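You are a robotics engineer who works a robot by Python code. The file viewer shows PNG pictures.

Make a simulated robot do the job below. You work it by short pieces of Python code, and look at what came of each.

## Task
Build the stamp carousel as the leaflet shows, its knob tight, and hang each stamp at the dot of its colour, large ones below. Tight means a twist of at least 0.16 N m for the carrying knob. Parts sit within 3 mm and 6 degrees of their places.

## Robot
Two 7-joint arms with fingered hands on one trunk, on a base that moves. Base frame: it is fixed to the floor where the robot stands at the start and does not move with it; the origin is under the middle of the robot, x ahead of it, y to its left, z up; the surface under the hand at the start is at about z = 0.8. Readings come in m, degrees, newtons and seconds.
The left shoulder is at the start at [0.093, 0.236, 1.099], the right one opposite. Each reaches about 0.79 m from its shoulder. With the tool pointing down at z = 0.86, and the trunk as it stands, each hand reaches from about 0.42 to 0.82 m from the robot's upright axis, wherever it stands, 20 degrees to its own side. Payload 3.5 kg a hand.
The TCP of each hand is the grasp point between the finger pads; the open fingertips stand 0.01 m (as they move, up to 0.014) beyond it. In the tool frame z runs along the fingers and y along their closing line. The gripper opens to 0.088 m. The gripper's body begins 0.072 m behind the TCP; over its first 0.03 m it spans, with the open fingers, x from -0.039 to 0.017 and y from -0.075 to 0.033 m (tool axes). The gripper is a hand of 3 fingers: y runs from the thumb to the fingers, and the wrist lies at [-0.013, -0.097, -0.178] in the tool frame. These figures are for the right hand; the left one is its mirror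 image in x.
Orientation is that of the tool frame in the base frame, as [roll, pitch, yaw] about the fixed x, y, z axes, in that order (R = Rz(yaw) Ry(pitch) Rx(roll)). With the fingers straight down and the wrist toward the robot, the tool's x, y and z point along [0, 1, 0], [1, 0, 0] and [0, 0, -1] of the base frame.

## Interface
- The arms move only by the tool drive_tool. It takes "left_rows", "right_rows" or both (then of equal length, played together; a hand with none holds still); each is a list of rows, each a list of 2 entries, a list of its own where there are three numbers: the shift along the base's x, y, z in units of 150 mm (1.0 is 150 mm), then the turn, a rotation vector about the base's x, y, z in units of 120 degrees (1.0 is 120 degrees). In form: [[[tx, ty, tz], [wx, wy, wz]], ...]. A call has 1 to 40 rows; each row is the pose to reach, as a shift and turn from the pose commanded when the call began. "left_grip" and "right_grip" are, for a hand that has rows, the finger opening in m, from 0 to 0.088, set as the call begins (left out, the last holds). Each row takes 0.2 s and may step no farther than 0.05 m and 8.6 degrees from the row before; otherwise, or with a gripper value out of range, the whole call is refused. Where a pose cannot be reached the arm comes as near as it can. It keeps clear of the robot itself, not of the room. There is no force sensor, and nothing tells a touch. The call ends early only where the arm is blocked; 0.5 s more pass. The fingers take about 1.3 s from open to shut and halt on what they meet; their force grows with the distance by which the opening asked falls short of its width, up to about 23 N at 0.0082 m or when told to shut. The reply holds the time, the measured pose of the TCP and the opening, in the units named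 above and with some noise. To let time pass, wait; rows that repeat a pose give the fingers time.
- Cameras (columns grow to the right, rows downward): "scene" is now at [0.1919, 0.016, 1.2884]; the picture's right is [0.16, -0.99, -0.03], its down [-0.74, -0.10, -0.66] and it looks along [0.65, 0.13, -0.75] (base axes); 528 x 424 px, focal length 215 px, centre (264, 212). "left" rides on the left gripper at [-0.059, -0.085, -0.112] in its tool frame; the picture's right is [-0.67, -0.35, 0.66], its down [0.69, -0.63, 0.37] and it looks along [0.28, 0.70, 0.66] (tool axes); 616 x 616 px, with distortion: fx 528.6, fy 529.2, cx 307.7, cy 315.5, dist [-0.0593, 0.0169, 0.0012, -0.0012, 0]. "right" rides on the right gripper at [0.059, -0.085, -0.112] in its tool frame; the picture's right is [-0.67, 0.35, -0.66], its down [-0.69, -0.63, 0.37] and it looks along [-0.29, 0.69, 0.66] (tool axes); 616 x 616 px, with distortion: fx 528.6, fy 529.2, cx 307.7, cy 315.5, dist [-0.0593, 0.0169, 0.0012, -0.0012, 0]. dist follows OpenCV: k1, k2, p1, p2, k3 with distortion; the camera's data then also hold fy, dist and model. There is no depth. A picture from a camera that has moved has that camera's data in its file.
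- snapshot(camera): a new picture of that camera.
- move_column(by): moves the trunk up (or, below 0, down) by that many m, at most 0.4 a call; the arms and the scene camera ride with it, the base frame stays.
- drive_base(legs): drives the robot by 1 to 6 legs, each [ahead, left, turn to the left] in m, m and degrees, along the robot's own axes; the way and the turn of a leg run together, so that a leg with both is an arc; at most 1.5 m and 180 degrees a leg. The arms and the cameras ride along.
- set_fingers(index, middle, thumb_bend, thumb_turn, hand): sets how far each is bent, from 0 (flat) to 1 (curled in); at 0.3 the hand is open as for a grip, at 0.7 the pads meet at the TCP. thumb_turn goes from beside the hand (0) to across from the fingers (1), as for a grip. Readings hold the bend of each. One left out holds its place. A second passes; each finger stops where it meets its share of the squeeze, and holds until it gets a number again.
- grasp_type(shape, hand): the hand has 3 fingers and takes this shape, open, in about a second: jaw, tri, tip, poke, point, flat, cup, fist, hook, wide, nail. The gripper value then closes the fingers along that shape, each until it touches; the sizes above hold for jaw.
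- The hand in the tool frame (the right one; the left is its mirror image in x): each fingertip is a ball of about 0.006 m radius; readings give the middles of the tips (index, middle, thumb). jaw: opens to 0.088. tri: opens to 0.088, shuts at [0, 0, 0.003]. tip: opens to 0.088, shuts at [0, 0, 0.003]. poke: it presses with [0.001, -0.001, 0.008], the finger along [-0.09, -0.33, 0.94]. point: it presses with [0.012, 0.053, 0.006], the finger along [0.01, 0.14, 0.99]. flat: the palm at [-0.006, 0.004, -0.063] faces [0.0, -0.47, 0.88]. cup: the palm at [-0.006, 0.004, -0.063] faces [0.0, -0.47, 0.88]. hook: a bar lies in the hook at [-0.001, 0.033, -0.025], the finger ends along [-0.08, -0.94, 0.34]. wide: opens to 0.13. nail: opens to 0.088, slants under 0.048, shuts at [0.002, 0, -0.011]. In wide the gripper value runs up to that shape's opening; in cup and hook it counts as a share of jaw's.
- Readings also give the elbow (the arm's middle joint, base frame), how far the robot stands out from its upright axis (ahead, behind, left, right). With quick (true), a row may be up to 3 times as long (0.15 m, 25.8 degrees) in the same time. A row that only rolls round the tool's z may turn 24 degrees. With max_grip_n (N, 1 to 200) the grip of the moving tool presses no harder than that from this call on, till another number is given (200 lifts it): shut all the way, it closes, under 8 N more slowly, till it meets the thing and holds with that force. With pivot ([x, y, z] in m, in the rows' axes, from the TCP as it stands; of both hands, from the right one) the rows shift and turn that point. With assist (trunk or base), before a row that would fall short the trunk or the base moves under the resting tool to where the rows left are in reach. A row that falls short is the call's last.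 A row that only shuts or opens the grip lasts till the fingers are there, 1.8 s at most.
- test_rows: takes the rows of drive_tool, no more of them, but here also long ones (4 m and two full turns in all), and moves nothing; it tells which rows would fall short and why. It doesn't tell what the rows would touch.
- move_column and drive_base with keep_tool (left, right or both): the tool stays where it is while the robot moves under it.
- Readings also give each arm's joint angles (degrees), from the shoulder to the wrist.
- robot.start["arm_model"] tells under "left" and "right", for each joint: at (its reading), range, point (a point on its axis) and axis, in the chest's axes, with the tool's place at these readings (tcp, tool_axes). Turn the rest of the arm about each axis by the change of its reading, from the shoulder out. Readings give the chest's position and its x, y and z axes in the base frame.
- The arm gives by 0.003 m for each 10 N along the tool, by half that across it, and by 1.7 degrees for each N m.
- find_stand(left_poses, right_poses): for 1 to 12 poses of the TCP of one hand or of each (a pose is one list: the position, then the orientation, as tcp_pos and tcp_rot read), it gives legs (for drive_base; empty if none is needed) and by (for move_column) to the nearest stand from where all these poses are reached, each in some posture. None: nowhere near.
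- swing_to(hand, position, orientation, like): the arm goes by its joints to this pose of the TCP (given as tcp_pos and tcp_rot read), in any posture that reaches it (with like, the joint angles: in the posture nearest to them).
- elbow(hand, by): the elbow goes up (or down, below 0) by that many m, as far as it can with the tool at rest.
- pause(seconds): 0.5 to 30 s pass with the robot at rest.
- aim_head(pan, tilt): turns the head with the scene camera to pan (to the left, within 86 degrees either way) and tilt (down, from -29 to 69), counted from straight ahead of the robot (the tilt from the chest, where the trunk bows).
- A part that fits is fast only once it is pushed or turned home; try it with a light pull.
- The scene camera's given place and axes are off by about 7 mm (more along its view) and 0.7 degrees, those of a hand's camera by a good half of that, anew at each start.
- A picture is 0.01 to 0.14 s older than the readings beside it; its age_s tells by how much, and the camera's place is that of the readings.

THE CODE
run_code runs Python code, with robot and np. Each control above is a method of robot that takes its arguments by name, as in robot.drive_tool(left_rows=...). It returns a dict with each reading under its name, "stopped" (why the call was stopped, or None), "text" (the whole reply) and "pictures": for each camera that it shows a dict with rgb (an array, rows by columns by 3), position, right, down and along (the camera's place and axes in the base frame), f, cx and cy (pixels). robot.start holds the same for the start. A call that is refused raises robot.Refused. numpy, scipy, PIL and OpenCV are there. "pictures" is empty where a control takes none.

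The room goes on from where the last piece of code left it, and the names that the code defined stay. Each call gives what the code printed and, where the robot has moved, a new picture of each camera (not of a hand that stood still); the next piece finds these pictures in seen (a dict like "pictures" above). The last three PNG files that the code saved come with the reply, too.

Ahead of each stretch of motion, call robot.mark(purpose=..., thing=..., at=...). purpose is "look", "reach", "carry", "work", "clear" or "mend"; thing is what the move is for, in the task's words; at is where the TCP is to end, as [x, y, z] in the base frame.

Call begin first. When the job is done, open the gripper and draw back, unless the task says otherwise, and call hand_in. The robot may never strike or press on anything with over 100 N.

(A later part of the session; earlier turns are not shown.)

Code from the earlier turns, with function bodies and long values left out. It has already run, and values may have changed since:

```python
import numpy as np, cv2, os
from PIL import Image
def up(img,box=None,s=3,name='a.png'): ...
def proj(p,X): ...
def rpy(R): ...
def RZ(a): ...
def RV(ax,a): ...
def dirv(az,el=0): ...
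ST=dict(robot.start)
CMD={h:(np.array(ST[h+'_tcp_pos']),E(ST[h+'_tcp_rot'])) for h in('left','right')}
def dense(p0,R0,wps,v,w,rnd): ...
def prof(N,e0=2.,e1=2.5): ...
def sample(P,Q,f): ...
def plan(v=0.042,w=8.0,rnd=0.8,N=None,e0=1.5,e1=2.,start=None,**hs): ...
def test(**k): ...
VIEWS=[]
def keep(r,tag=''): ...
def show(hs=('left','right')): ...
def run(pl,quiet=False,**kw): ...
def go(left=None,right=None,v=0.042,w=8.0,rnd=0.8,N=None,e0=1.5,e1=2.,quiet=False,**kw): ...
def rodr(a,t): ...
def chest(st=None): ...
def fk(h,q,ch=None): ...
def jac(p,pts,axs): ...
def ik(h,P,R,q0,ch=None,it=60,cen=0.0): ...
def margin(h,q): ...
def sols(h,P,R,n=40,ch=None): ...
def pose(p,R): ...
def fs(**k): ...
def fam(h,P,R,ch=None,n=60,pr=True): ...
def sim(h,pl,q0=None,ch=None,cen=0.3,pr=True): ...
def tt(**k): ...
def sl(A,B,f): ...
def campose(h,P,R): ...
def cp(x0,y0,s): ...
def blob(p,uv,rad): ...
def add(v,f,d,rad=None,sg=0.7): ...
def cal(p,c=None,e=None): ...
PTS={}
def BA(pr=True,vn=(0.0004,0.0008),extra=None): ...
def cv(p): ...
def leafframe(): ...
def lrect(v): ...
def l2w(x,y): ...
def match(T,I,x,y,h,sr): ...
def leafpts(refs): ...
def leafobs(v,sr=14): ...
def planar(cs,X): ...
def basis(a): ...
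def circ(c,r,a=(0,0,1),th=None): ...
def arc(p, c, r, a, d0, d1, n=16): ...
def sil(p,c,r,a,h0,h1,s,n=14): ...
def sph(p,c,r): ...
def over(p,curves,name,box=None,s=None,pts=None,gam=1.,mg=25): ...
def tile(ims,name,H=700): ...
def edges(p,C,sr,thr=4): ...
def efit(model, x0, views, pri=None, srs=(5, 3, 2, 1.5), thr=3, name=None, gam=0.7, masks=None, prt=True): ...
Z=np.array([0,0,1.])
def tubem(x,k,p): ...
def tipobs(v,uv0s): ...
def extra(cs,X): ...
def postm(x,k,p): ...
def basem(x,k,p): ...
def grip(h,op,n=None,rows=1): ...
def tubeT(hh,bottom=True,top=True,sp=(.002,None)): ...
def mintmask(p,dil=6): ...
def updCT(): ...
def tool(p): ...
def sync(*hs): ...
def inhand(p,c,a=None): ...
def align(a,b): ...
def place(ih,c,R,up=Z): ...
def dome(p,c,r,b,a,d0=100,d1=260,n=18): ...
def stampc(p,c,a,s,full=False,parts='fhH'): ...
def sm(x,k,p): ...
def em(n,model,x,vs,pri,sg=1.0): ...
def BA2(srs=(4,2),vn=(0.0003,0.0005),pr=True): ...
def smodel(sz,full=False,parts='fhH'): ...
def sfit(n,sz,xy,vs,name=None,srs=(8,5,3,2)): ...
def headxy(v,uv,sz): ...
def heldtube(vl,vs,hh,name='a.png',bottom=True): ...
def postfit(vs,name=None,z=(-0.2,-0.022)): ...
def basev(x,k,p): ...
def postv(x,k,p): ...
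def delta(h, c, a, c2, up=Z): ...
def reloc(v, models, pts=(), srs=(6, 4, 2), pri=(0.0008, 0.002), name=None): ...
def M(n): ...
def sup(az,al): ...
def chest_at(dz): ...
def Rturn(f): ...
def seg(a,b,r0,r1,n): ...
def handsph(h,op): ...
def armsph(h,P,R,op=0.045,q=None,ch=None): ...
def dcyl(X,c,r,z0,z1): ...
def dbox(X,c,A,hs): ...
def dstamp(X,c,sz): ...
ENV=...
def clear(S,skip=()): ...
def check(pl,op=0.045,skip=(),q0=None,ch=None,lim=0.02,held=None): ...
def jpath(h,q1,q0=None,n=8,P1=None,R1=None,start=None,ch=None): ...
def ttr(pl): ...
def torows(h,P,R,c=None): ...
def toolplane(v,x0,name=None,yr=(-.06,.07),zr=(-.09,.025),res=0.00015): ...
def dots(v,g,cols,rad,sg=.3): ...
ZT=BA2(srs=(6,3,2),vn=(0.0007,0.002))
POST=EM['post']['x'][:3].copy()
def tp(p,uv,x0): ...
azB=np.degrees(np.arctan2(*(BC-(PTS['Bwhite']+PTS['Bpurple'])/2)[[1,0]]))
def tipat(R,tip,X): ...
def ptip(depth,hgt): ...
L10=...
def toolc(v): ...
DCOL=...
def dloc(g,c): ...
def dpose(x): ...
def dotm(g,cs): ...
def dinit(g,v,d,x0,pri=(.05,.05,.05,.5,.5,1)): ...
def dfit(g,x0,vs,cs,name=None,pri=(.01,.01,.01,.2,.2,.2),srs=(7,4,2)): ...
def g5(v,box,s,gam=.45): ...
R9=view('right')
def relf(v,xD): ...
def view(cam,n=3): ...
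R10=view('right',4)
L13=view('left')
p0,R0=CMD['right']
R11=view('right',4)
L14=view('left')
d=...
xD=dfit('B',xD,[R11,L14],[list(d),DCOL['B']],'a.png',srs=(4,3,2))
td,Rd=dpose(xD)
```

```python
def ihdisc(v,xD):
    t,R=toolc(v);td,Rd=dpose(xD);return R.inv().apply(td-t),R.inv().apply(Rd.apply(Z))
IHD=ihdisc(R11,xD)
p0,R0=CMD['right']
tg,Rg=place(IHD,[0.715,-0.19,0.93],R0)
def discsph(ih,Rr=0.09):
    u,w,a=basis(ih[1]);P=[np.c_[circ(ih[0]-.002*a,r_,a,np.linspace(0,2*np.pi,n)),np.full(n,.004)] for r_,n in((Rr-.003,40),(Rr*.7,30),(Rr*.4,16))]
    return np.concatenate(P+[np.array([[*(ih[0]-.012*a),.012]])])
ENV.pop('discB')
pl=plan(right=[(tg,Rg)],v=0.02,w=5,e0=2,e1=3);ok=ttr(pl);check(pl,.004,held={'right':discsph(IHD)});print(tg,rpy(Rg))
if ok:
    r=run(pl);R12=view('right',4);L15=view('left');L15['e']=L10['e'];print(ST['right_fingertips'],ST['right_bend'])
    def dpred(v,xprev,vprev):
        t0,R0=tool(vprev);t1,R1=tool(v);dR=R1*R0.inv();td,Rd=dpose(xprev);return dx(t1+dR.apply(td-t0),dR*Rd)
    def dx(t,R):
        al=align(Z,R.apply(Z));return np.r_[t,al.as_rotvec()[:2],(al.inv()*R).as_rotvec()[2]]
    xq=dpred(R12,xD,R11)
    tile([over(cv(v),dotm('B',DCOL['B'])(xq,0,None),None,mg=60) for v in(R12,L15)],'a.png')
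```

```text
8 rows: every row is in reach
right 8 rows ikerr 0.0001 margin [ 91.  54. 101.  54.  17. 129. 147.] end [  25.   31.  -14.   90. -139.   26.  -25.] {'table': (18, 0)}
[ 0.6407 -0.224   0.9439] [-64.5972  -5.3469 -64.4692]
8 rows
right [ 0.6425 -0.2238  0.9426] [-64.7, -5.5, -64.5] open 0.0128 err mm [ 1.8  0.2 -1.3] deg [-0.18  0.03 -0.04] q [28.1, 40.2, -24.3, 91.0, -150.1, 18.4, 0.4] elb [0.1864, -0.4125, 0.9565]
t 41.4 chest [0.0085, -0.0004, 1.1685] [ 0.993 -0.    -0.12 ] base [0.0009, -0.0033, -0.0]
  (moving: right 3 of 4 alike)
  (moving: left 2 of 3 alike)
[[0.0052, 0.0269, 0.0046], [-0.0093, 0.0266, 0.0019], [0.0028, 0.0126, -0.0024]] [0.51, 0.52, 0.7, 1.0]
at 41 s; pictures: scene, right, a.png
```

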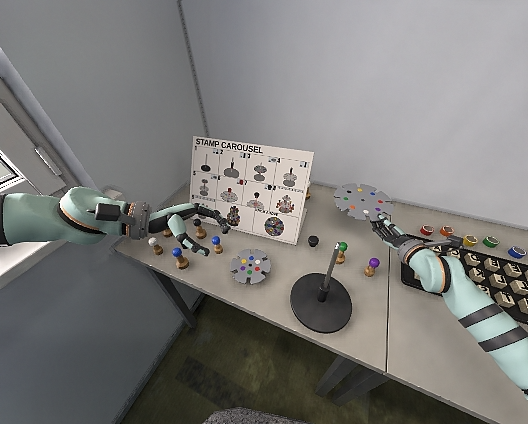

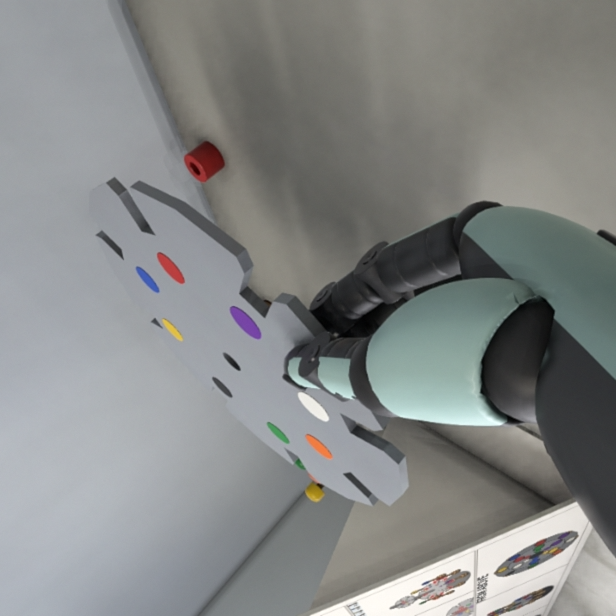

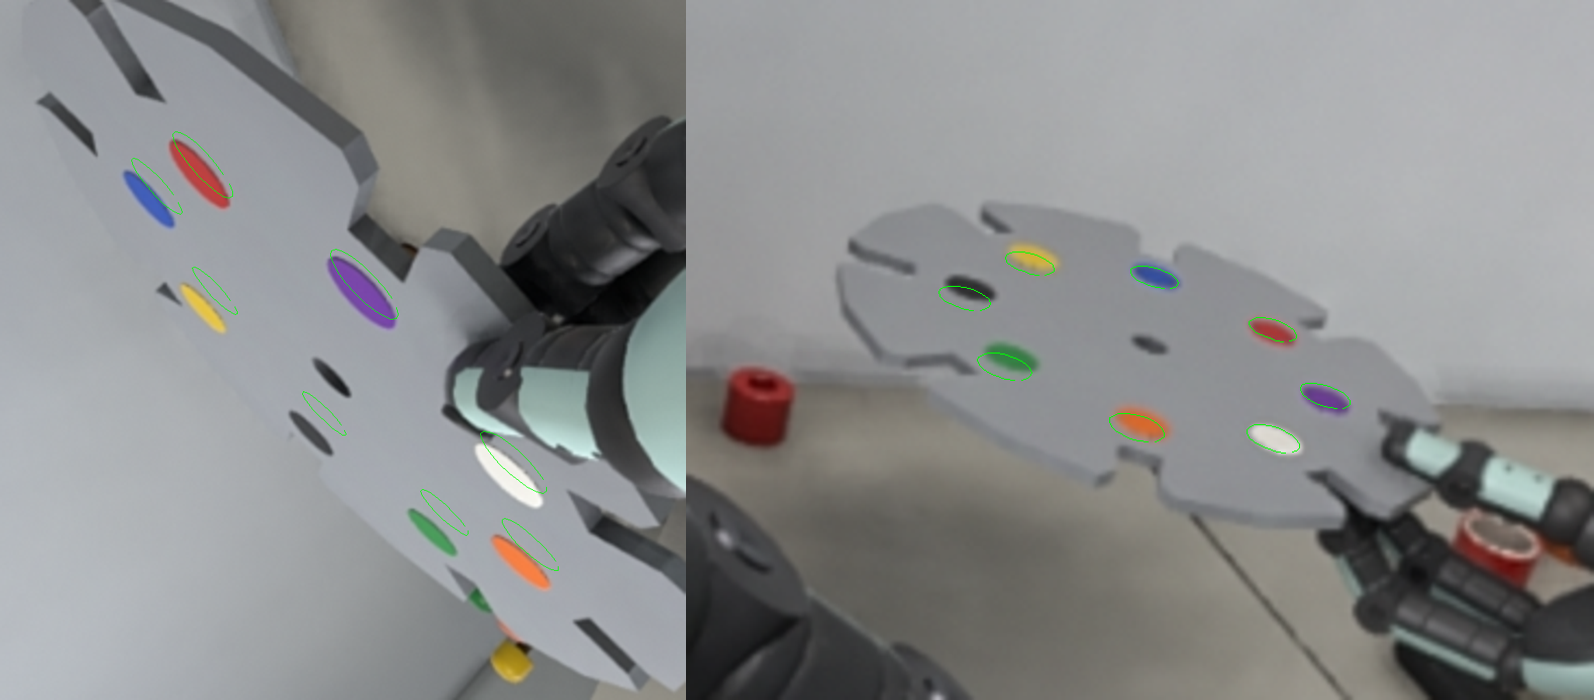

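```python
R12=view('right',4);L15=view('left');L15['e']=L10['e']
d={c:blob(R12,uv,13) for c,uv in dict(red=(171,267),purple=(245,322),blue=(147,279),yellow=(172,329),black=(222,387),green=(278,433),orange=(319,446)).items()}
xD=dinit('B',R12,d,xq);xD=dfit('B',xD,[R12,L15],[list(d),DCOL['B']],srs=(4,3,2));relf(R12,xD)
IHD=ihdisc(R12,xD);p0,R0=CMD['right']
for daz in(25,40,55,70):
    tg,Rg=place(IHD,POST+[0,0,.022+.015],RZ(daz)*R0)
    m1=place(IHD,[0.64,-0.20,1.04],RZ(daz*.3)*R0);m2=place(IHD,[0.52,-0.14,1.10],RZ(daz*.75)*R0)
    pl=plan(right=[m1,m2,(tg,Rg),(tg-[0,0,.183],Rg)],v=0.03,w=5,e0=2,e1=3);ttr(pl);check(pl,.004,held={'right':discsph(IHD)},skip=('post','tubeS'))
    Q,_=sim('right',pl,pr=False);print(Q[::3,4:].round(0).tolist())
up(R12['rgb'],(270,430,370,530),8,'a.png')
```

```text
(moving: right 3 of 4 alike)
fit [ 0.718  -0.1876  0.93    0.0262 -0.023   0.0198] sd [0.16 0.13 0.05 0.8  0.82 1.45] n 292 med 0.50 inl 0.59
  disc [ 0.718  -0.1876  0.93  ] tilt [ 1.5  -1.32] yaw 1.1
height 122.0 disc frame z -6.4 r 68.2
height 119.7 disc frame z -8.8 r 71.0
height 131.7 disc frame z 3.6 r 80.1
disc in tool [-0.      0.0475  0.0697] normal [ 0.1116 -0.9119  0.3949]
22 rows: right hand would fall short: row 13, 14, 15, 16, 17 (row 13: joint 4 at its end (1 is at the shoulder); short by 0.023 m and 1.0 degrees; another posture of the arm reaches the last pose; with assist the robot looks for a place from which the rows are in reach)
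right 22 rows ikerr 0.0203 margin [ 54.  50. 128.   0.  21. 100. 110.] end [ -12.   33.  -14.  128. -119.   37.  -62.] {}
[[-143.0, 22.0, -12.0], [-138.0, 37.0, -20.0], [-131.0, 42.0, -17.0], [-127.0, 44.0, -12.0], [-127.0, 50.0, -19.0], [-134.0, 64.0, -47.0], [-128.0, 47.0, -56.0], [-119.0, 37.0, -62.0]]
21 rows: every row is in reach
right 21 rows ikerr 0.0001 margin [ 68.  61. 123.   8.  21. 131.  83.] end [  2.  53. -24. 118. -75.  33. -89.] {}
[[-143.0, 22.0, -12.0], [-127.0, 31.0, -22.0], [-103.0, 30.0, -30.0], [-83.0, 33.0, -44.0], [-82.0, 30.0, -45.0], [-81.0, 28.0, -61.0], [-76.0, 32.0, -83.0]]
22 rows: every row is in reach
right 22 rows ikerr 0.0001 margin [ 79.  61. 123.  24.  22. 106.  65.] end [  13.   52.  -24.  104.  -70.   58. -107.] {}
[[-142.0, 21.0, -12.0], [-112.0, 24.0, -26.0], [-79.0, 31.0, -54.0], [-67.0, 47.0, -70.0], [-65.0, 53.0, -76.0], [-67.0, 54.0, -85.0], [-69.0, 56.0, -99.0], [-70.0, 58.0, -107.0]]
23 rows: every row is in reach
right 23 rows ikerr 0.0001 margin [ 93.  62. 116.  41.  23.  83.  50.] end [  28.   50.  -31.   87.  -71.   81. -122.] {}
[[-141.0, 21.0, -12.0], [-88.0, 18.0, -42.0], [-68.0, 40.0, -71.0], [-62.0, 59.0, -85.0], [-61.0, 72.0, -94.0], [-63.0, 77.0, -100.0], [-67.0, 78.0, -111.0], [-70.0, 80.0, -122.0]]
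at 41 s; pictures: scene, a.png
```

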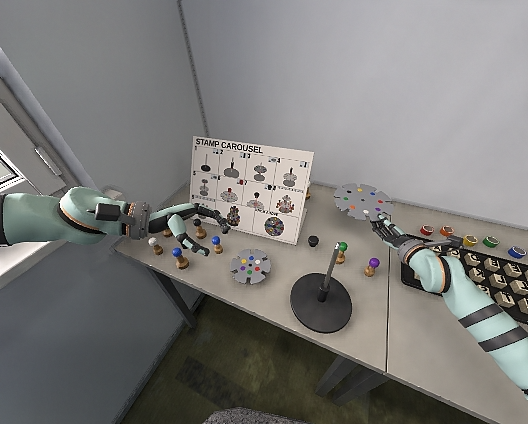

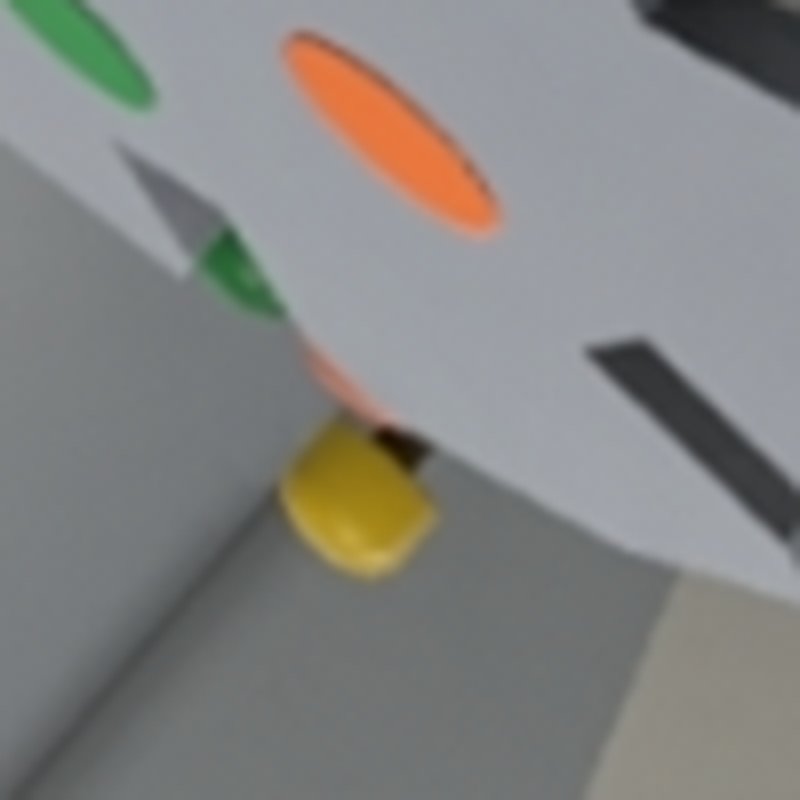

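```python
daz=55
tg,Rg=place(IHD,POST+[0,0,.022+.015],RZ(daz)*R0)
m1=place(IHD,[0.64,-0.20,1.04],RZ(daz*.2)*R0);m2=place(IHD,[0.52,-0.14,1.10],RZ(daz*.7)*R0)
pl=plan(right=[m1,m2,(tg,Rg)],v=0.028,w=5,e0=3,e1=4);ok=ttr(pl);check(pl,.004,held={'right':discsph(IHD)})
if ok:
    robot.mark(purpose='carry',thing='large disc',at=tg.tolist())
    r=run(pl);R13=view('right',4);L16=view('left');S8=view('scene');L16['e']=L10['e'];print(ST['right_fingertips'],ST['right_bend'])
    xq=dpred(R13,xD,R12)
    tile([over(cv(v),dotm('B',DCOL['B'])(xq,0,None)+[circ(POST,.004)],None,mg=60) for v in(R13,L16)],'a.png')
```

```text
18 rows: every row is in reach
right 18 rows ikerr 0.0001 margin [ 86.  60. 127.  22.  21. 108.  96.] end [ 21.  66. -10. 122. -68.  56. -76.] {'post': (13, 17)}
18 rows
right [ 0.4158 -0.1521  1.0981] [-66.8, -6.4, -9.3] open 0.0128 err mm [ 0.9 -1.6 -0.3] deg [-0.21  0.04 -0.06] q [21.6, 70.1, -12.9, 121.9, -61.8, 52.6, -78.9] elb [0.1362, -0.514, 1.0687]
t 45.3 chest [0.0084, -0.0012, 1.1691] [ 0.993  0.    -0.12 ] base [0.0009, -0.0033, -0.0]
  (moving: right 3 of 4 alike)
[[0.0047, 0.0266, 0.003], [-0.0093, 0.0266, 0.0019], [0.0028, 0.0126, -0.0024]] [0.51, 0.52, 0.7, 1.0]
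at 45 s; pictures: scene, right, a.png
```

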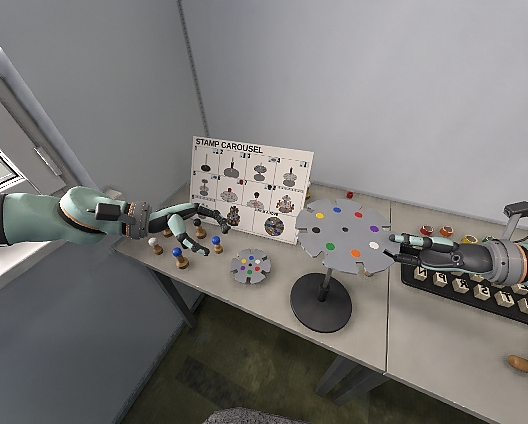

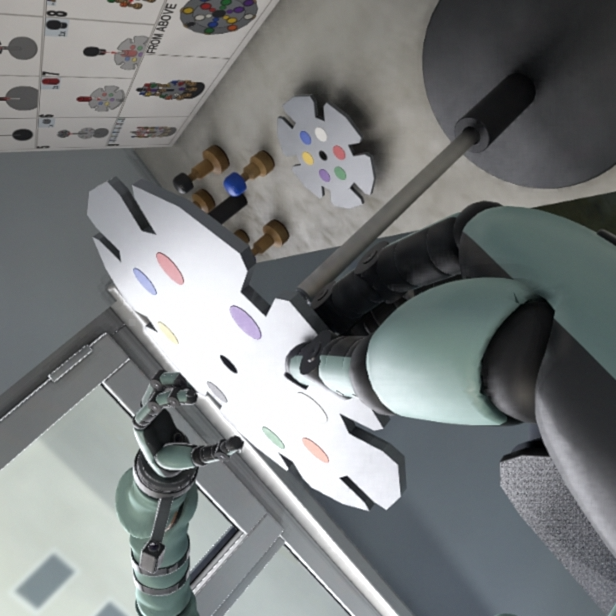

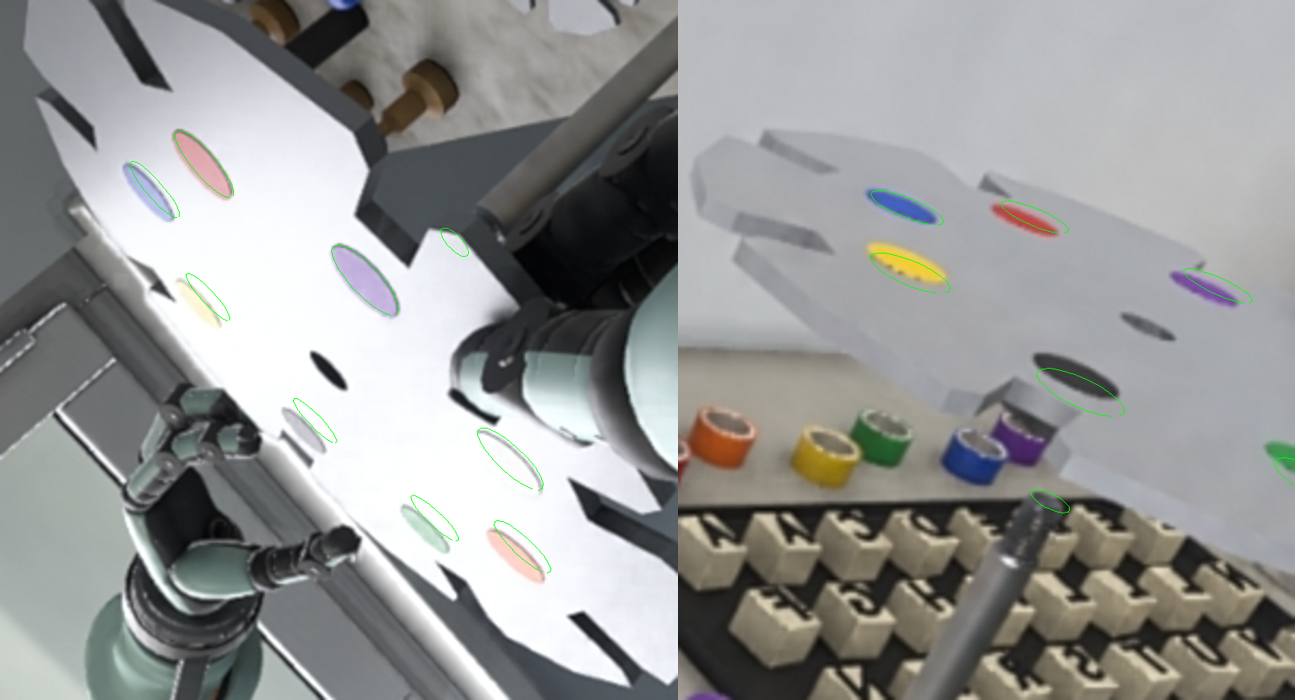

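```python
def postsil(z0,z1): return lambda p:[sil(p,POST,.005,Z,z0-POST[2],z1-POST[2],s,24) for s in(1,-1)]
def P_(v,names,rad): return [(PTS[n],blob(v,proj(cv(v),PTS[n]),rad)) for n in names]
Sd=['Sblue','Swhite','Sred','Sgreen','Spurple','Syellow']
reloc(R13,[postsil(.89,1.025),M('base')],P_(R13,Sd,7.5))
reloc(L16,[postsil(.89,1.025),M('base'),M('st_Lgreen'),M('st_Spurple')],P_(L16,['Syellow','Spurple','Sgreen'],12.5))
reloc(S8,[M('base'),M('st_Lblack'),M('st_Sblue')],P_(S8,Sd,2.8),pri=(.0005,.001))
cR=['red','purple','blue','black','green','orange'];cL=['blue','red','yellow','purple','black']
d={c:blob(R13,uv,13) for c,uv in dict(red=(170,268),purple=(245,322),blue=(145,281),black=(218,392),green=(273,437),orange=(316,449)).items()}
xD=dinit('B',R13,d,xq);xD=dfit('B',xD,[R13,L16,S8],[cR,cL,DCOL['B']],'a.png',srs=(4,3,2));relf(R13,xD)
def hub(xD): td,Rd=dpose(xD);print('hub mouth off',((td-.022*Rd.apply(Z)-POST)*1e3).round(1),'top off',((td-POST)*1e3).round(1))
hub(xD)
for vs,cs in(([R13],[cR]),([L16,S8],[cL,DCOL['B']])): hub(dfit('B',xD,vs,cs,srs=(3,2)))
```

```text
reloc 41 [ 0.3 -3.6 -1.3] [-0.02  0.08 -0.12] med 0.18
reloc 42 [-0.2  0.3 -0.8] [-0.02 -0.05  0.09] med 0.16
reloc 43 [-0.  -0.  -0.1] [-0.   -0.04 -0.03] med 0.13
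fit [ 0.431  -0.0728  1.0836  0.0312  0.0115  0.9808] sd [0.05 0.09 0.03 0.72 0.96 1.15] n 380 med 0.19 inl 0.94
  disc [ 0.431  -0.0728  1.0836] tilt [1.79 0.66] yaw 56.2
height 275.5 disc frame z -6.7 r 68.9
height 273.5 disc frame z -8.9 r 70.3
height 285.9 disc frame z 4.0 r 79.0
disc in tool [0.0005 0.0453 0.0696] normal [ 0.1305 -0.9212  0.3666]
hub mouth off [ 0.8 -3.1 16. ] top off [ 1.1 -3.8 38. ]
fit [ 0.4311 -0.0731  1.0838  0.0313  0.0098  0.9798] sd [0.06 0.33 0.1  1.18 1.4  1.64] n 120 med 0.40 inl 0.89
  disc [ 0.4311 -0.0731  1.0838] tilt [1.79 0.56] yaw 56.1
hub mouth off [ 1.  -3.4 16.2] top off [ 1.2 -4.1 38.2]
fit [ 0.4309 -0.073   1.0836  0.0315  0.0113  0.9806] sd [0.11 0.16 0.07 0.93 1.53 1.9 ] n 260 med 0.14 inl 0.99
  disc [ 0.4309 -0.073   1.0836] tilt [1.81 0.65] yaw 56.2
hub mouth off [ 0.7 -3.2 16. ] top off [ 1.  -3.9 38. ]
at 45 s; pictures: a.png
```

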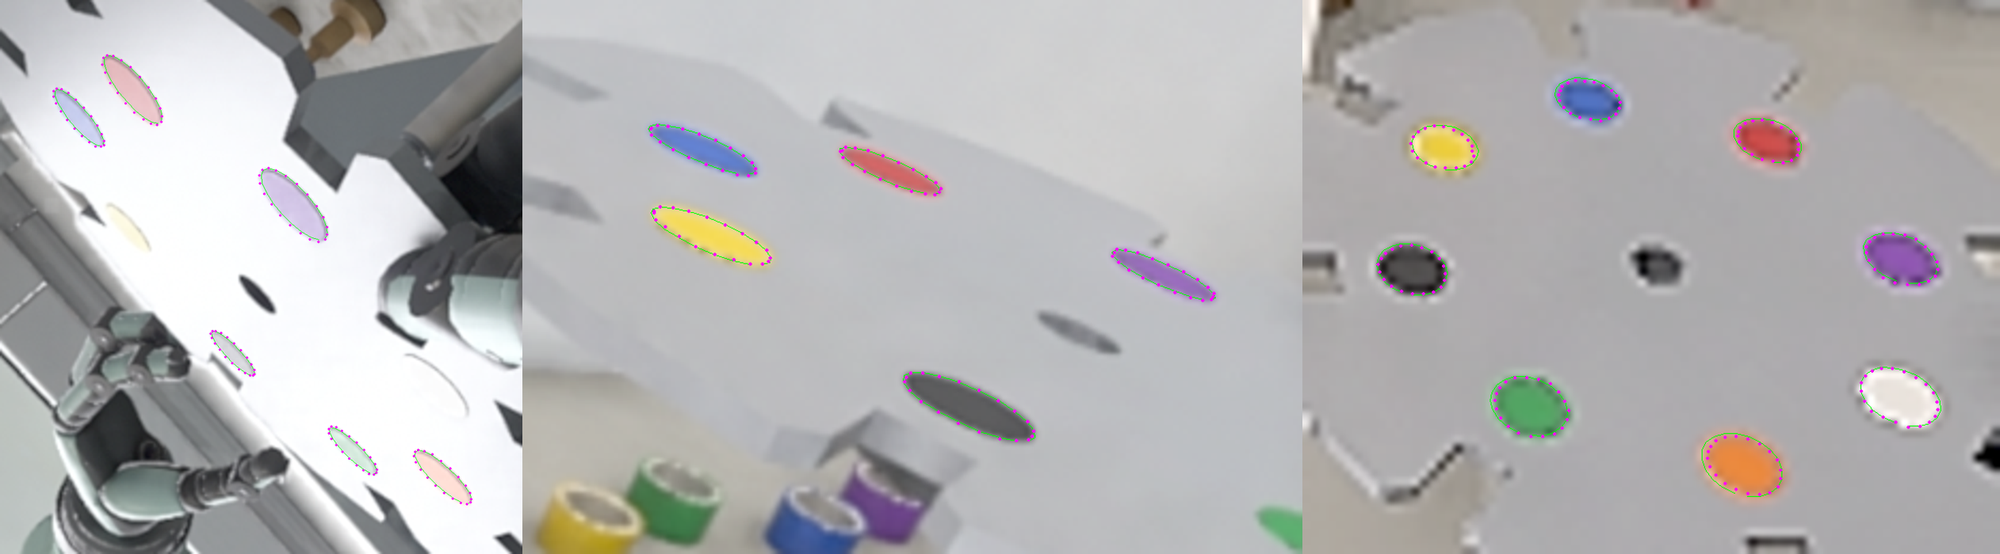

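```python
td,Rd=dpose(xD);upv=RV([1,0,0],-0.8).apply(Z)
tg,Rg=delta('right',td,Rd.apply(Z),POST+0.022*upv+[0,0,0.005],upv)
r=go(right=[(tg,Rg),(tg-[0,0,0.011],Rg)],v=0.005,rnd=0.3,e0=1,e1=1)
def looks():
    a,b,c=view('right',3),view('left'),view('scene');b['e']=L16['e'];c['e']=S8['e'];return a,b,c
R14,L17,S9=looks()
reloc(R14,[postsil(.89,1.0),M('base')],P_(R14,Sd,7.5))
xq=dpred(R14,xD,R13)
xD=dfit('B',xq,[R14,L17,S9],[cR,cL,DCOL['B']],'a.png',srs=(8,5,3,2));relf(R14,xD);hub(xD)
```

```text
6 rows
right [ 0.4156 -0.1463  1.0798] [-68.9, -7.2, -8.9] open 0.0128 err mm [ 1.9 -0.6  0.2] deg [0.19 0.24 0.08] q [22.1, 70.0, -15.8, 122.1, -64.5, 51.3, -78.7] elb [0.1366, -0.5133, 1.0672]
t 46.8 chest [0.0085, -0.0014, 1.1691] [ 0.993  0.    -0.12 ] base [0.0009, -0.0033, -0.0]
  (moving: right 2 of 3 alike)
  (moving: left 2 of 3 alike)
reloc 44 [-0.2 -1.1 -1. ] [-0.08  0.07 -0.02] med 0.25
fit [ 0.4295 -0.0676  1.062  -0.0109  0.0085  0.9876] sd [0.07 0.09 0.03 0.87 0.96 1.64] n 380 med 0.26 inl 0.87
  disc [ 0.4295 -0.0676  1.062 ] tilt [-0.62  0.49] yaw 56.6
height 256.5 disc frame z -6.9 r 68.4
height 254.4 disc frame z -9.2 r 69.6
height 267.3 disc frame z 3.7 r 78.4
disc in tool [-0.      0.0449  0.0691] normal [ 0.1325 -0.9198  0.3694]
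hub mouth off [-0.6  1.2 -5.6] top off [-0.4  1.5 16.4]
at 47 s; pictures: scene, right, a.png
```

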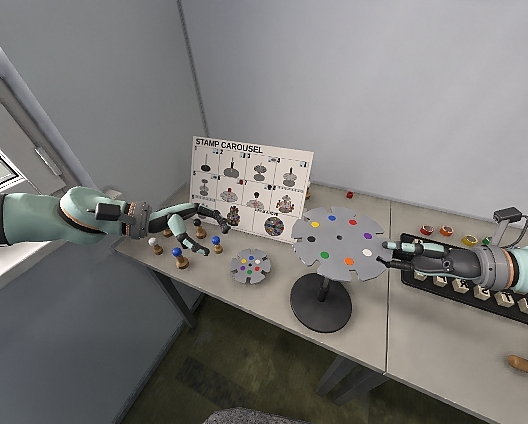

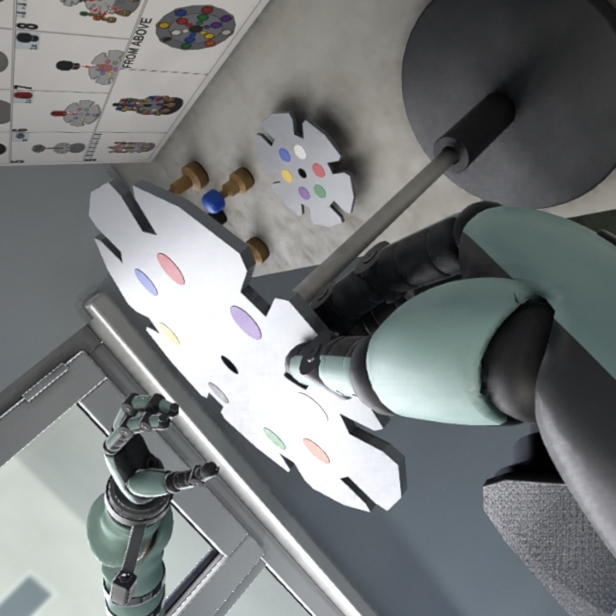

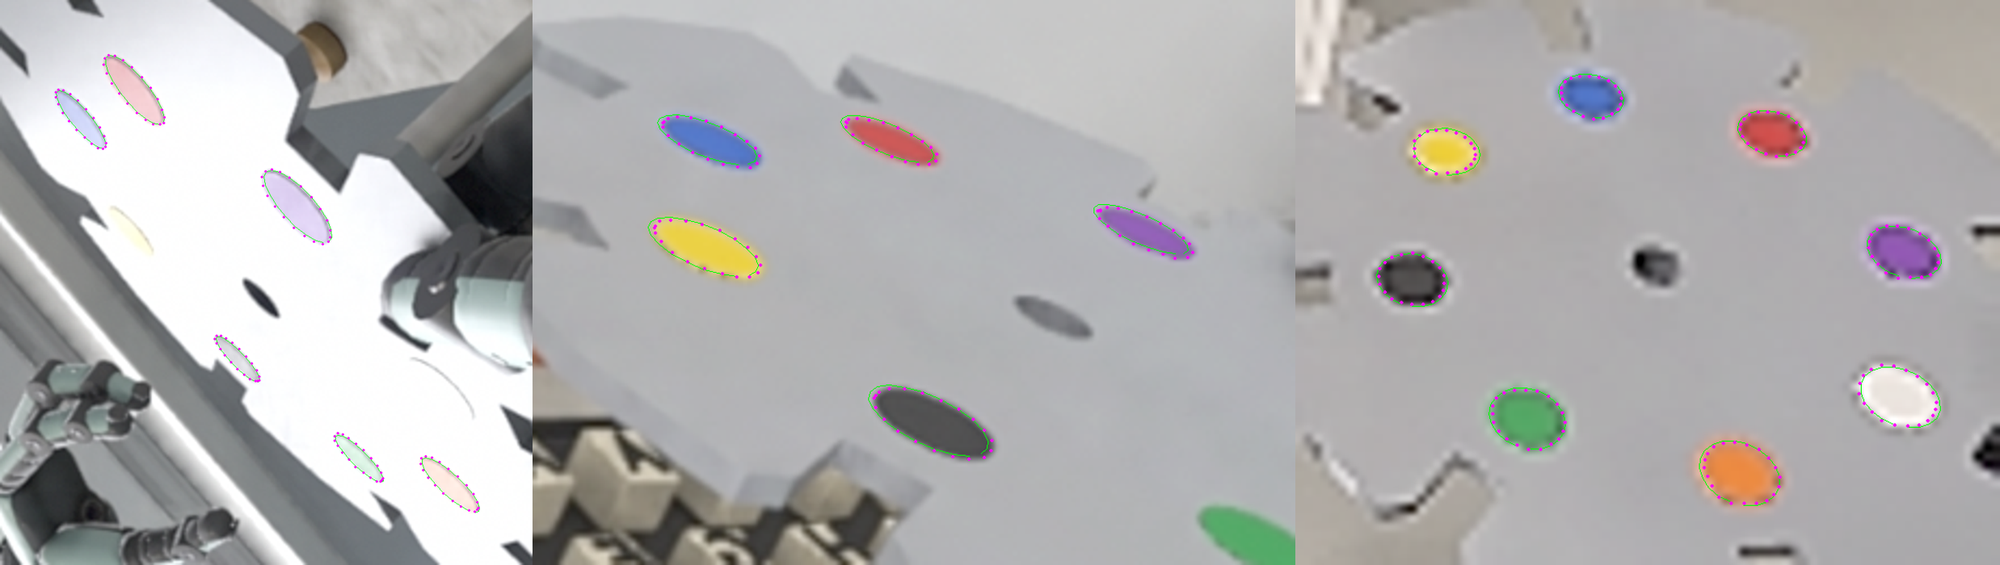

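```python
p0,R0=CMD['right'];dd=np.array([0.0005,-0.0012,0])
r=go(right=[(p0+dd-[0,0,.003],None,0.4),(p0+dd-[0,0,0.05],None)],v=0.009,rnd=0.3,e0=1,e1=1.5)
R15,L18,S10=looks()
reloc(R15,[postsil(.89,.96),M('base')],P_(R15,Sd[:3],7.5))
xq=dpred(R15,xD,R14)
xD=dfit('B',xq,[R15,L18,S10],[cR,cL,DCOL['B']],'a.png',srs=(8,5,3,2));relf(R15,xD);hub(xD)
```

```text
8 rows
right [ 0.4147 -0.1482  1.0352] [-68.2, -7.6, -9.0] open 0.0076 err mm [ 0.5 -1.3  5.6] deg [ 0.82 -0.26  0.07] q [18.8, 65.6, -19.0, 118.7, -66.0, 51.5, -86.3] elb [0.1305, -0.5052, 1.044]
t 48.8 chest [0.0055, -0.0005, 1.1685] [ 0.993  0.    -0.117] base [0.0009, -0.0034, -0.0]
  (moving: right 2 of 3 alike)
reloc 47 [ 0.7 -1.9 -1. ] [-0.04  0.15 -0.07] med 0.23
fit [ 0.4325 -0.0677  1.0193  0.0166  0.0055  1.0084] sd [0.15 0.24 0.09 2.78 2.32 2.83] n 135 med 0.77 inl 0.45
  disc [ 0.4325 -0.0677  1.0193] tilt [0.95 0.31] yaw 57.8
height 222.5 disc frame z 3.8 r 76.2
height 217.6 disc frame z -1.3 r 75.9
height 233.5 disc frame z 14.8 r 79.6
disc in tool [0.0033 0.0445 0.0709] normal [ 0.1402 -0.9247  0.354 ]
hub mouth off [  2.4   1.7 -48.3] top off [  2.6   1.3 -26.3]
at 49 s; pictures: scene, right, a.png
```

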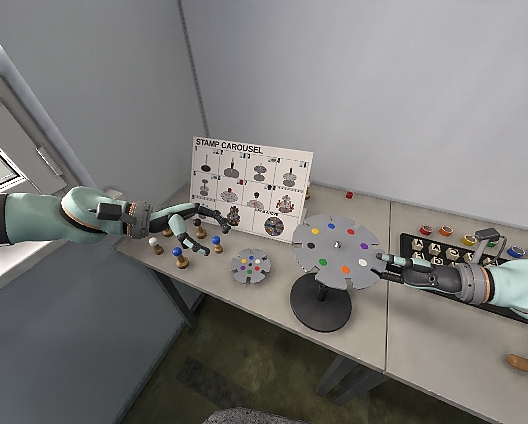

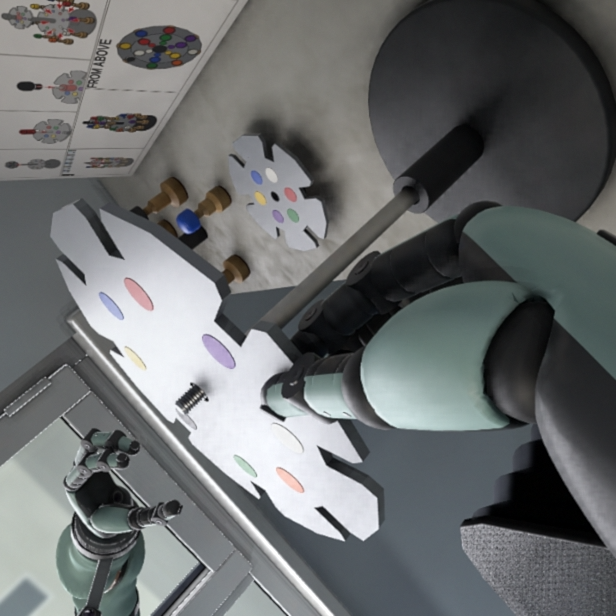

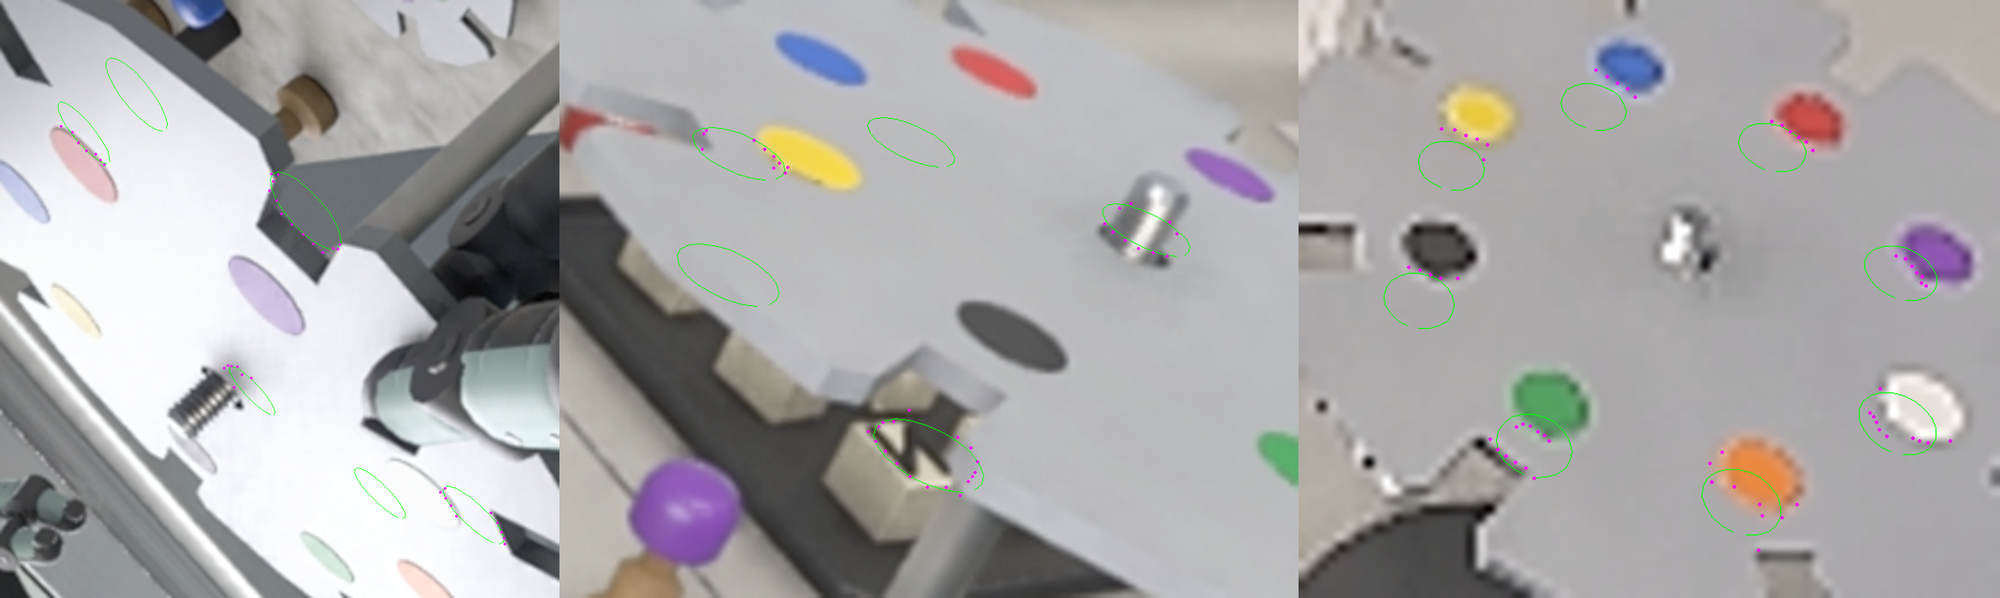

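```python
d={c:blob(R15,uv,13) for c,uv in dict(red=(139,294),purple=(218,351),blue=(111,305),green=(245,465),orange=(289,480),yellow=(135,358)).items()}
xD=dinit('B',R15,d,xq);cR=['red','purple','blue','green','orange']
xD=dfit('B',xD,[R15,L18,S10],[cR,cL,DCOL['B']],'a.png',srs=(6,4,3,2));relf(R15,xD);hub(xD);print(ST['right_fingertips'],ST['right_bend'])
xP3=efit(postm,[*POST,.005,.0035,0,0],[cv(R15),cv(L18)],pri=[.01,.01,.001,.0001,.0001,.05,.05],name='b.png')
```

```text
fit [ 0.4294 -0.0704  1.0358  0.0687 -0.0094  0.9599] sd [0.06 0.09 0.04 0.88 0.94 1.48] n 360 med 0.22 inl 0.87
  disc [ 0.4294 -0.0704  1.0358] tilt [ 3.94 -0.54] yaw 55.0
height 222.5 disc frame z -8.8 r 74.0
height 217.6 disc frame z -13.9 r 73.5
height 233.5 disc frame z 2.4 r 76.6
disc in tool [0.0029 0.0278 0.0741] normal [ 0.1334 -0.9434  0.3036]
hub mouth off [ -0.3   0.1 -31.7] top off [-0.5 -1.4 -9.8]
[[0.0048, 0.0139, 0.001], [-0.0085, 0.0174, 0.001], [0.0021, 0.002, 0.002]] [0.65, 0.63, 0.32, 1.0]
fit [ 0.4295 -0.0666  1.0451  0.0049  0.0035 -0.0055  0.0446] sd [0.19 0.34 0.08 0.04 0.11 1.76 4.41] n 110 med 0.24 inl 0.80
at 49 s; pictures: a.png, b.png
```

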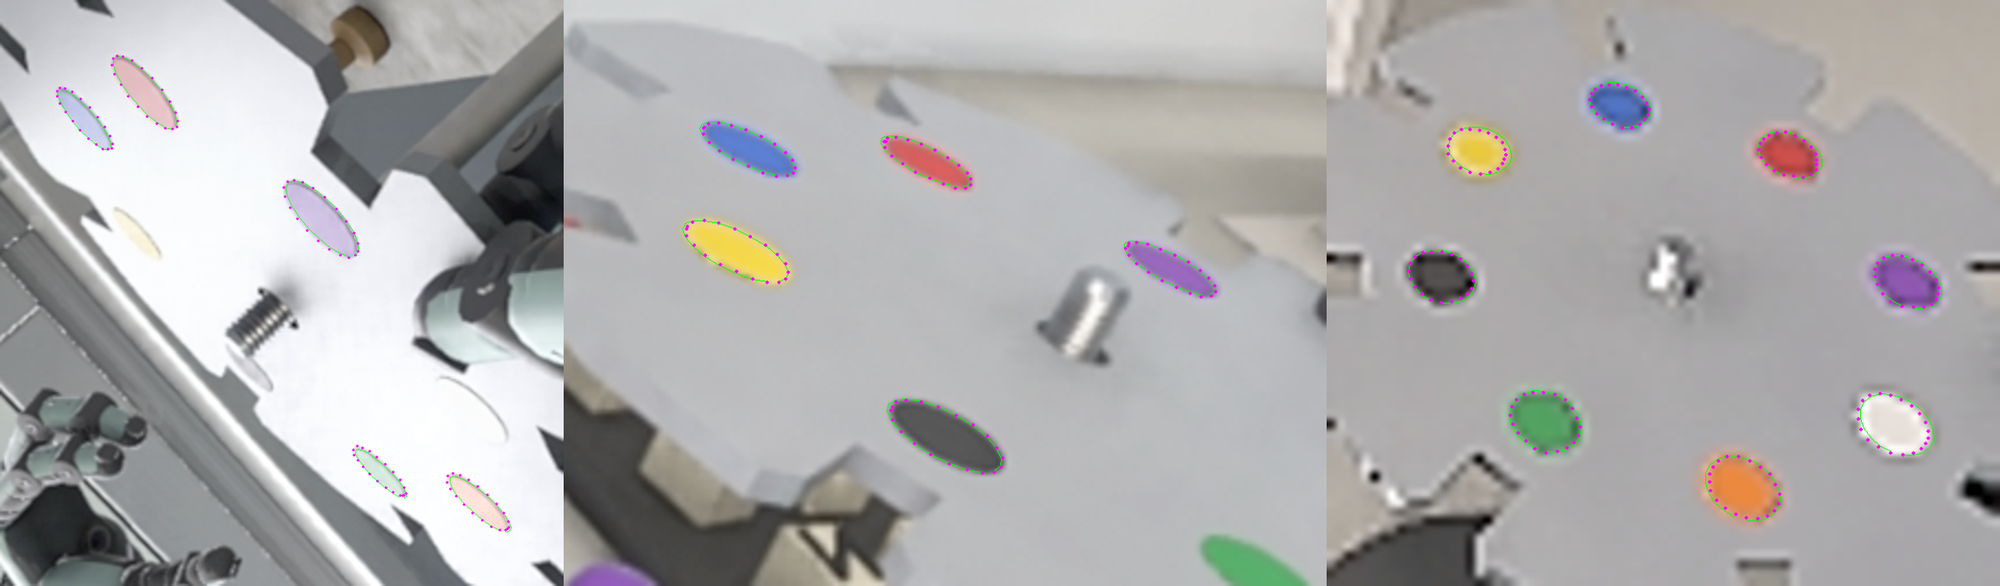

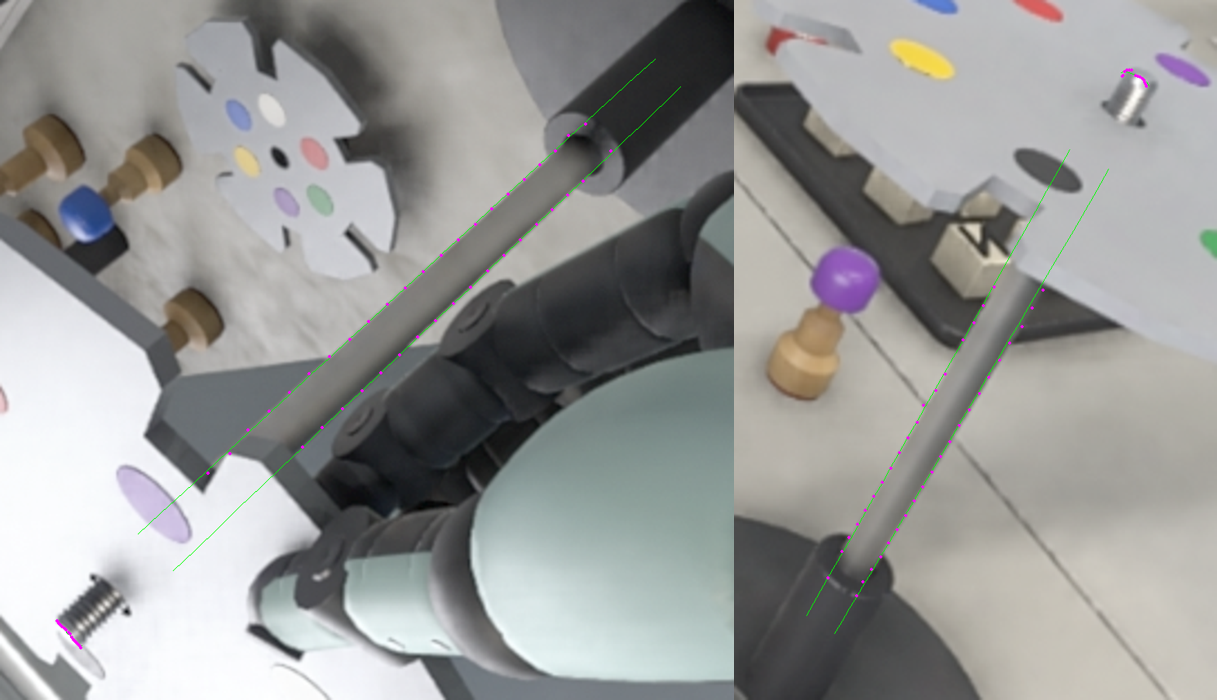

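```python
robot.mark(purpose='mend',thing='large disc',at=CMD['right'][0].tolist())
r=robot.set_fingers(thumb_bend=0.45,hand='right');keep(r);show(('right',));print(ST['right_fingertips'],ST['right_bend'])
R16,L19,S11=looks()
tile([Image.fromarray(v['rgb']) for v in(R16,L19)],'a.png',616)
```

```text
right [ 0.4143 -0.1466  1.0291] [-68.8, -7.4, -9.1] open 0.0009 err mm [ 0.1  0.3 -0.5] deg [ 0.26  0.03 -0.11] q [18.7, 65.8, -19.5, 118.8, -66.5, 51.3, -86.2] elb [0.1305, -0.5052, 1.044]
t 49.7 chest [0.0077, 0.0003, 1.1687] [ 0.993  0.    -0.119] base [0.0009, -0.0032, -0.0]
[[0.0031, 0.0089, 0.0005], [-0.009, 0.0182, 0.0013], [-0.0006, -0.0063, 0.003]] [0.71, 0.62, 0.71, 1.0]
at 50 s; pictures: scene, right, a.png
```

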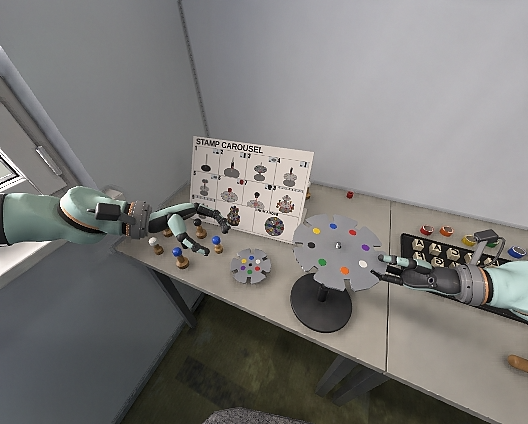

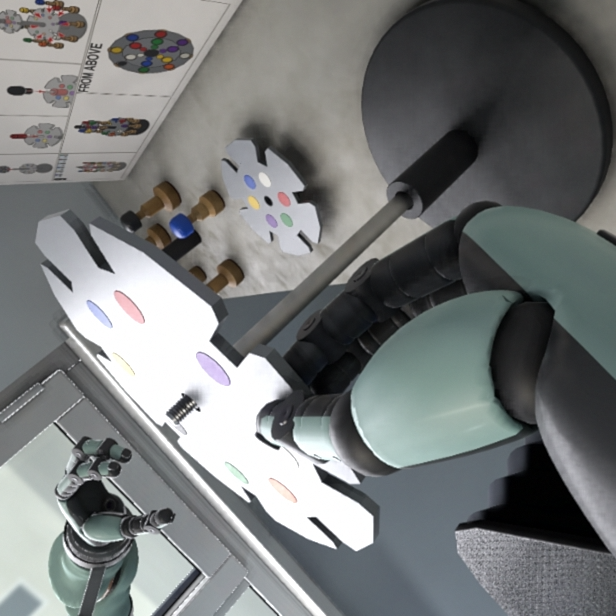

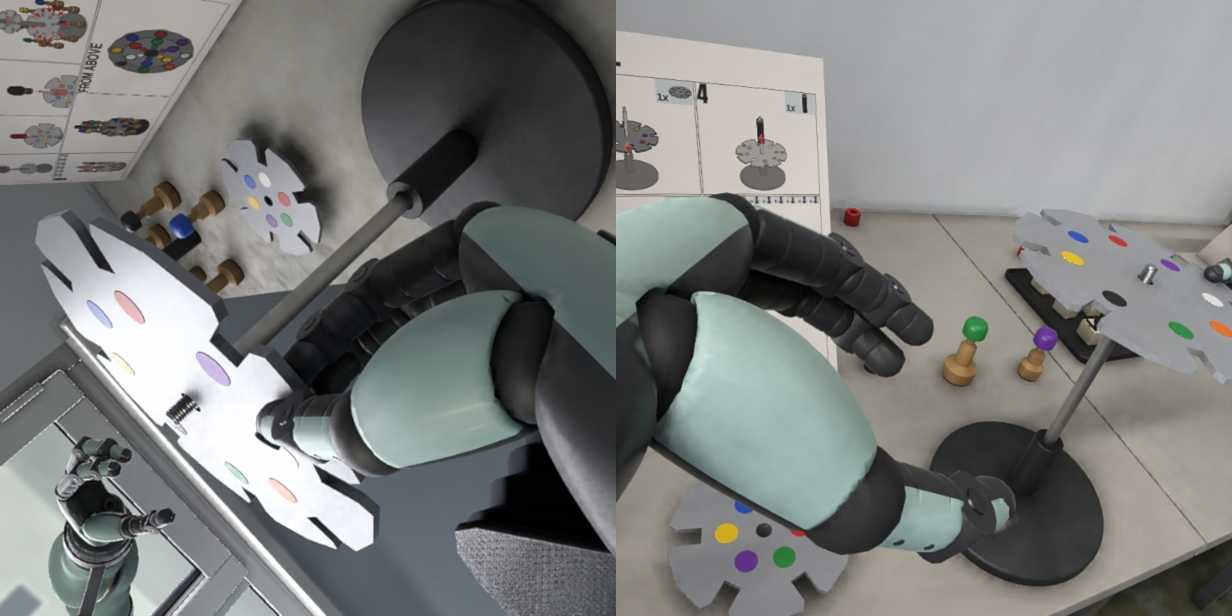

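```python
reloc(R16,[postsil(.89,.96),M('base')],P_(R16,Sd,7.5))
d={c:blob(R16,uv,13) for c,uv in dict(red=(130,306),purple=(213,368),blue=(99,313),green=(235,472),orange=(283,490)).items()}
xD=dinit('B',R16,d,xD);xD=dfit('B',xD,[R16,L19,S11],[cR,cL,DCOL['B']],srs=(6,4,3,2));relf(R16,xD);hub(xD)
r=robot.set_fingers(thumb_bend=0.42,hand='right');keep(r);show(('right',));print(ST['right_fingertips'],ST['right_bend'])
R17,L20,S12=looks()
tile([Image.fromarray(v['rgb']) for v in(R17,L20)],'a.png',616)
```

```text
reloc 50 [ 0.3 -2.5  0.1] [-0.04  0.06 -0.01] med 0.22
fit [ 0.4299 -0.0701  1.0357  0.0614 -0.0264  0.9104] sd [0.08 0.1  0.04 0.97 1.07 1.66] n 360 med 0.34 inl 0.83
  disc [ 0.4299 -0.0701  1.0357] tilt [ 3.52 -1.51] yaw 52.2
height 221.6 disc frame z -9.9 r 75.4
height 211.8 disc frame z -19.8 r 72.6
height 236.1 disc frame z 4.9 r 77.7
disc in tool [0.0038 0.0222 0.0753] normal [ 0.1124 -0.9474  0.2997]
hub mouth off [  0.5   0.3 -31.8] top off [-0.1 -1.1 -9.9]
right [ 0.415  -0.1465  1.0288] [-68.9, -7.4, -8.9] open 0.0333 err mm [ 0.8  0.4 -0.8] deg [0.16 0.05 0.08] q [18.6, 65.8, -19.4, 118.8, -66.5, 51.4, -86.3] elb [0.129, -0.5064, 1.0417]
t 50.7 chest [0.0086, -0.0006, 1.1684] [ 0.993  0.    -0.12 ] base [0.0009, -0.0033, -0.0]
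[[0.0041, 0.0095, -0.0002], [-0.009, 0.0182, 0.0013], [-0.0077, -0.037, 0.0027]] [0.7, 0.62, 0.43, 1.0]
  (moving: right 2 of 3 alike)
  (moving: left 1 of 3 alike)
at 51 s; pictures: scene, right, a.png
```

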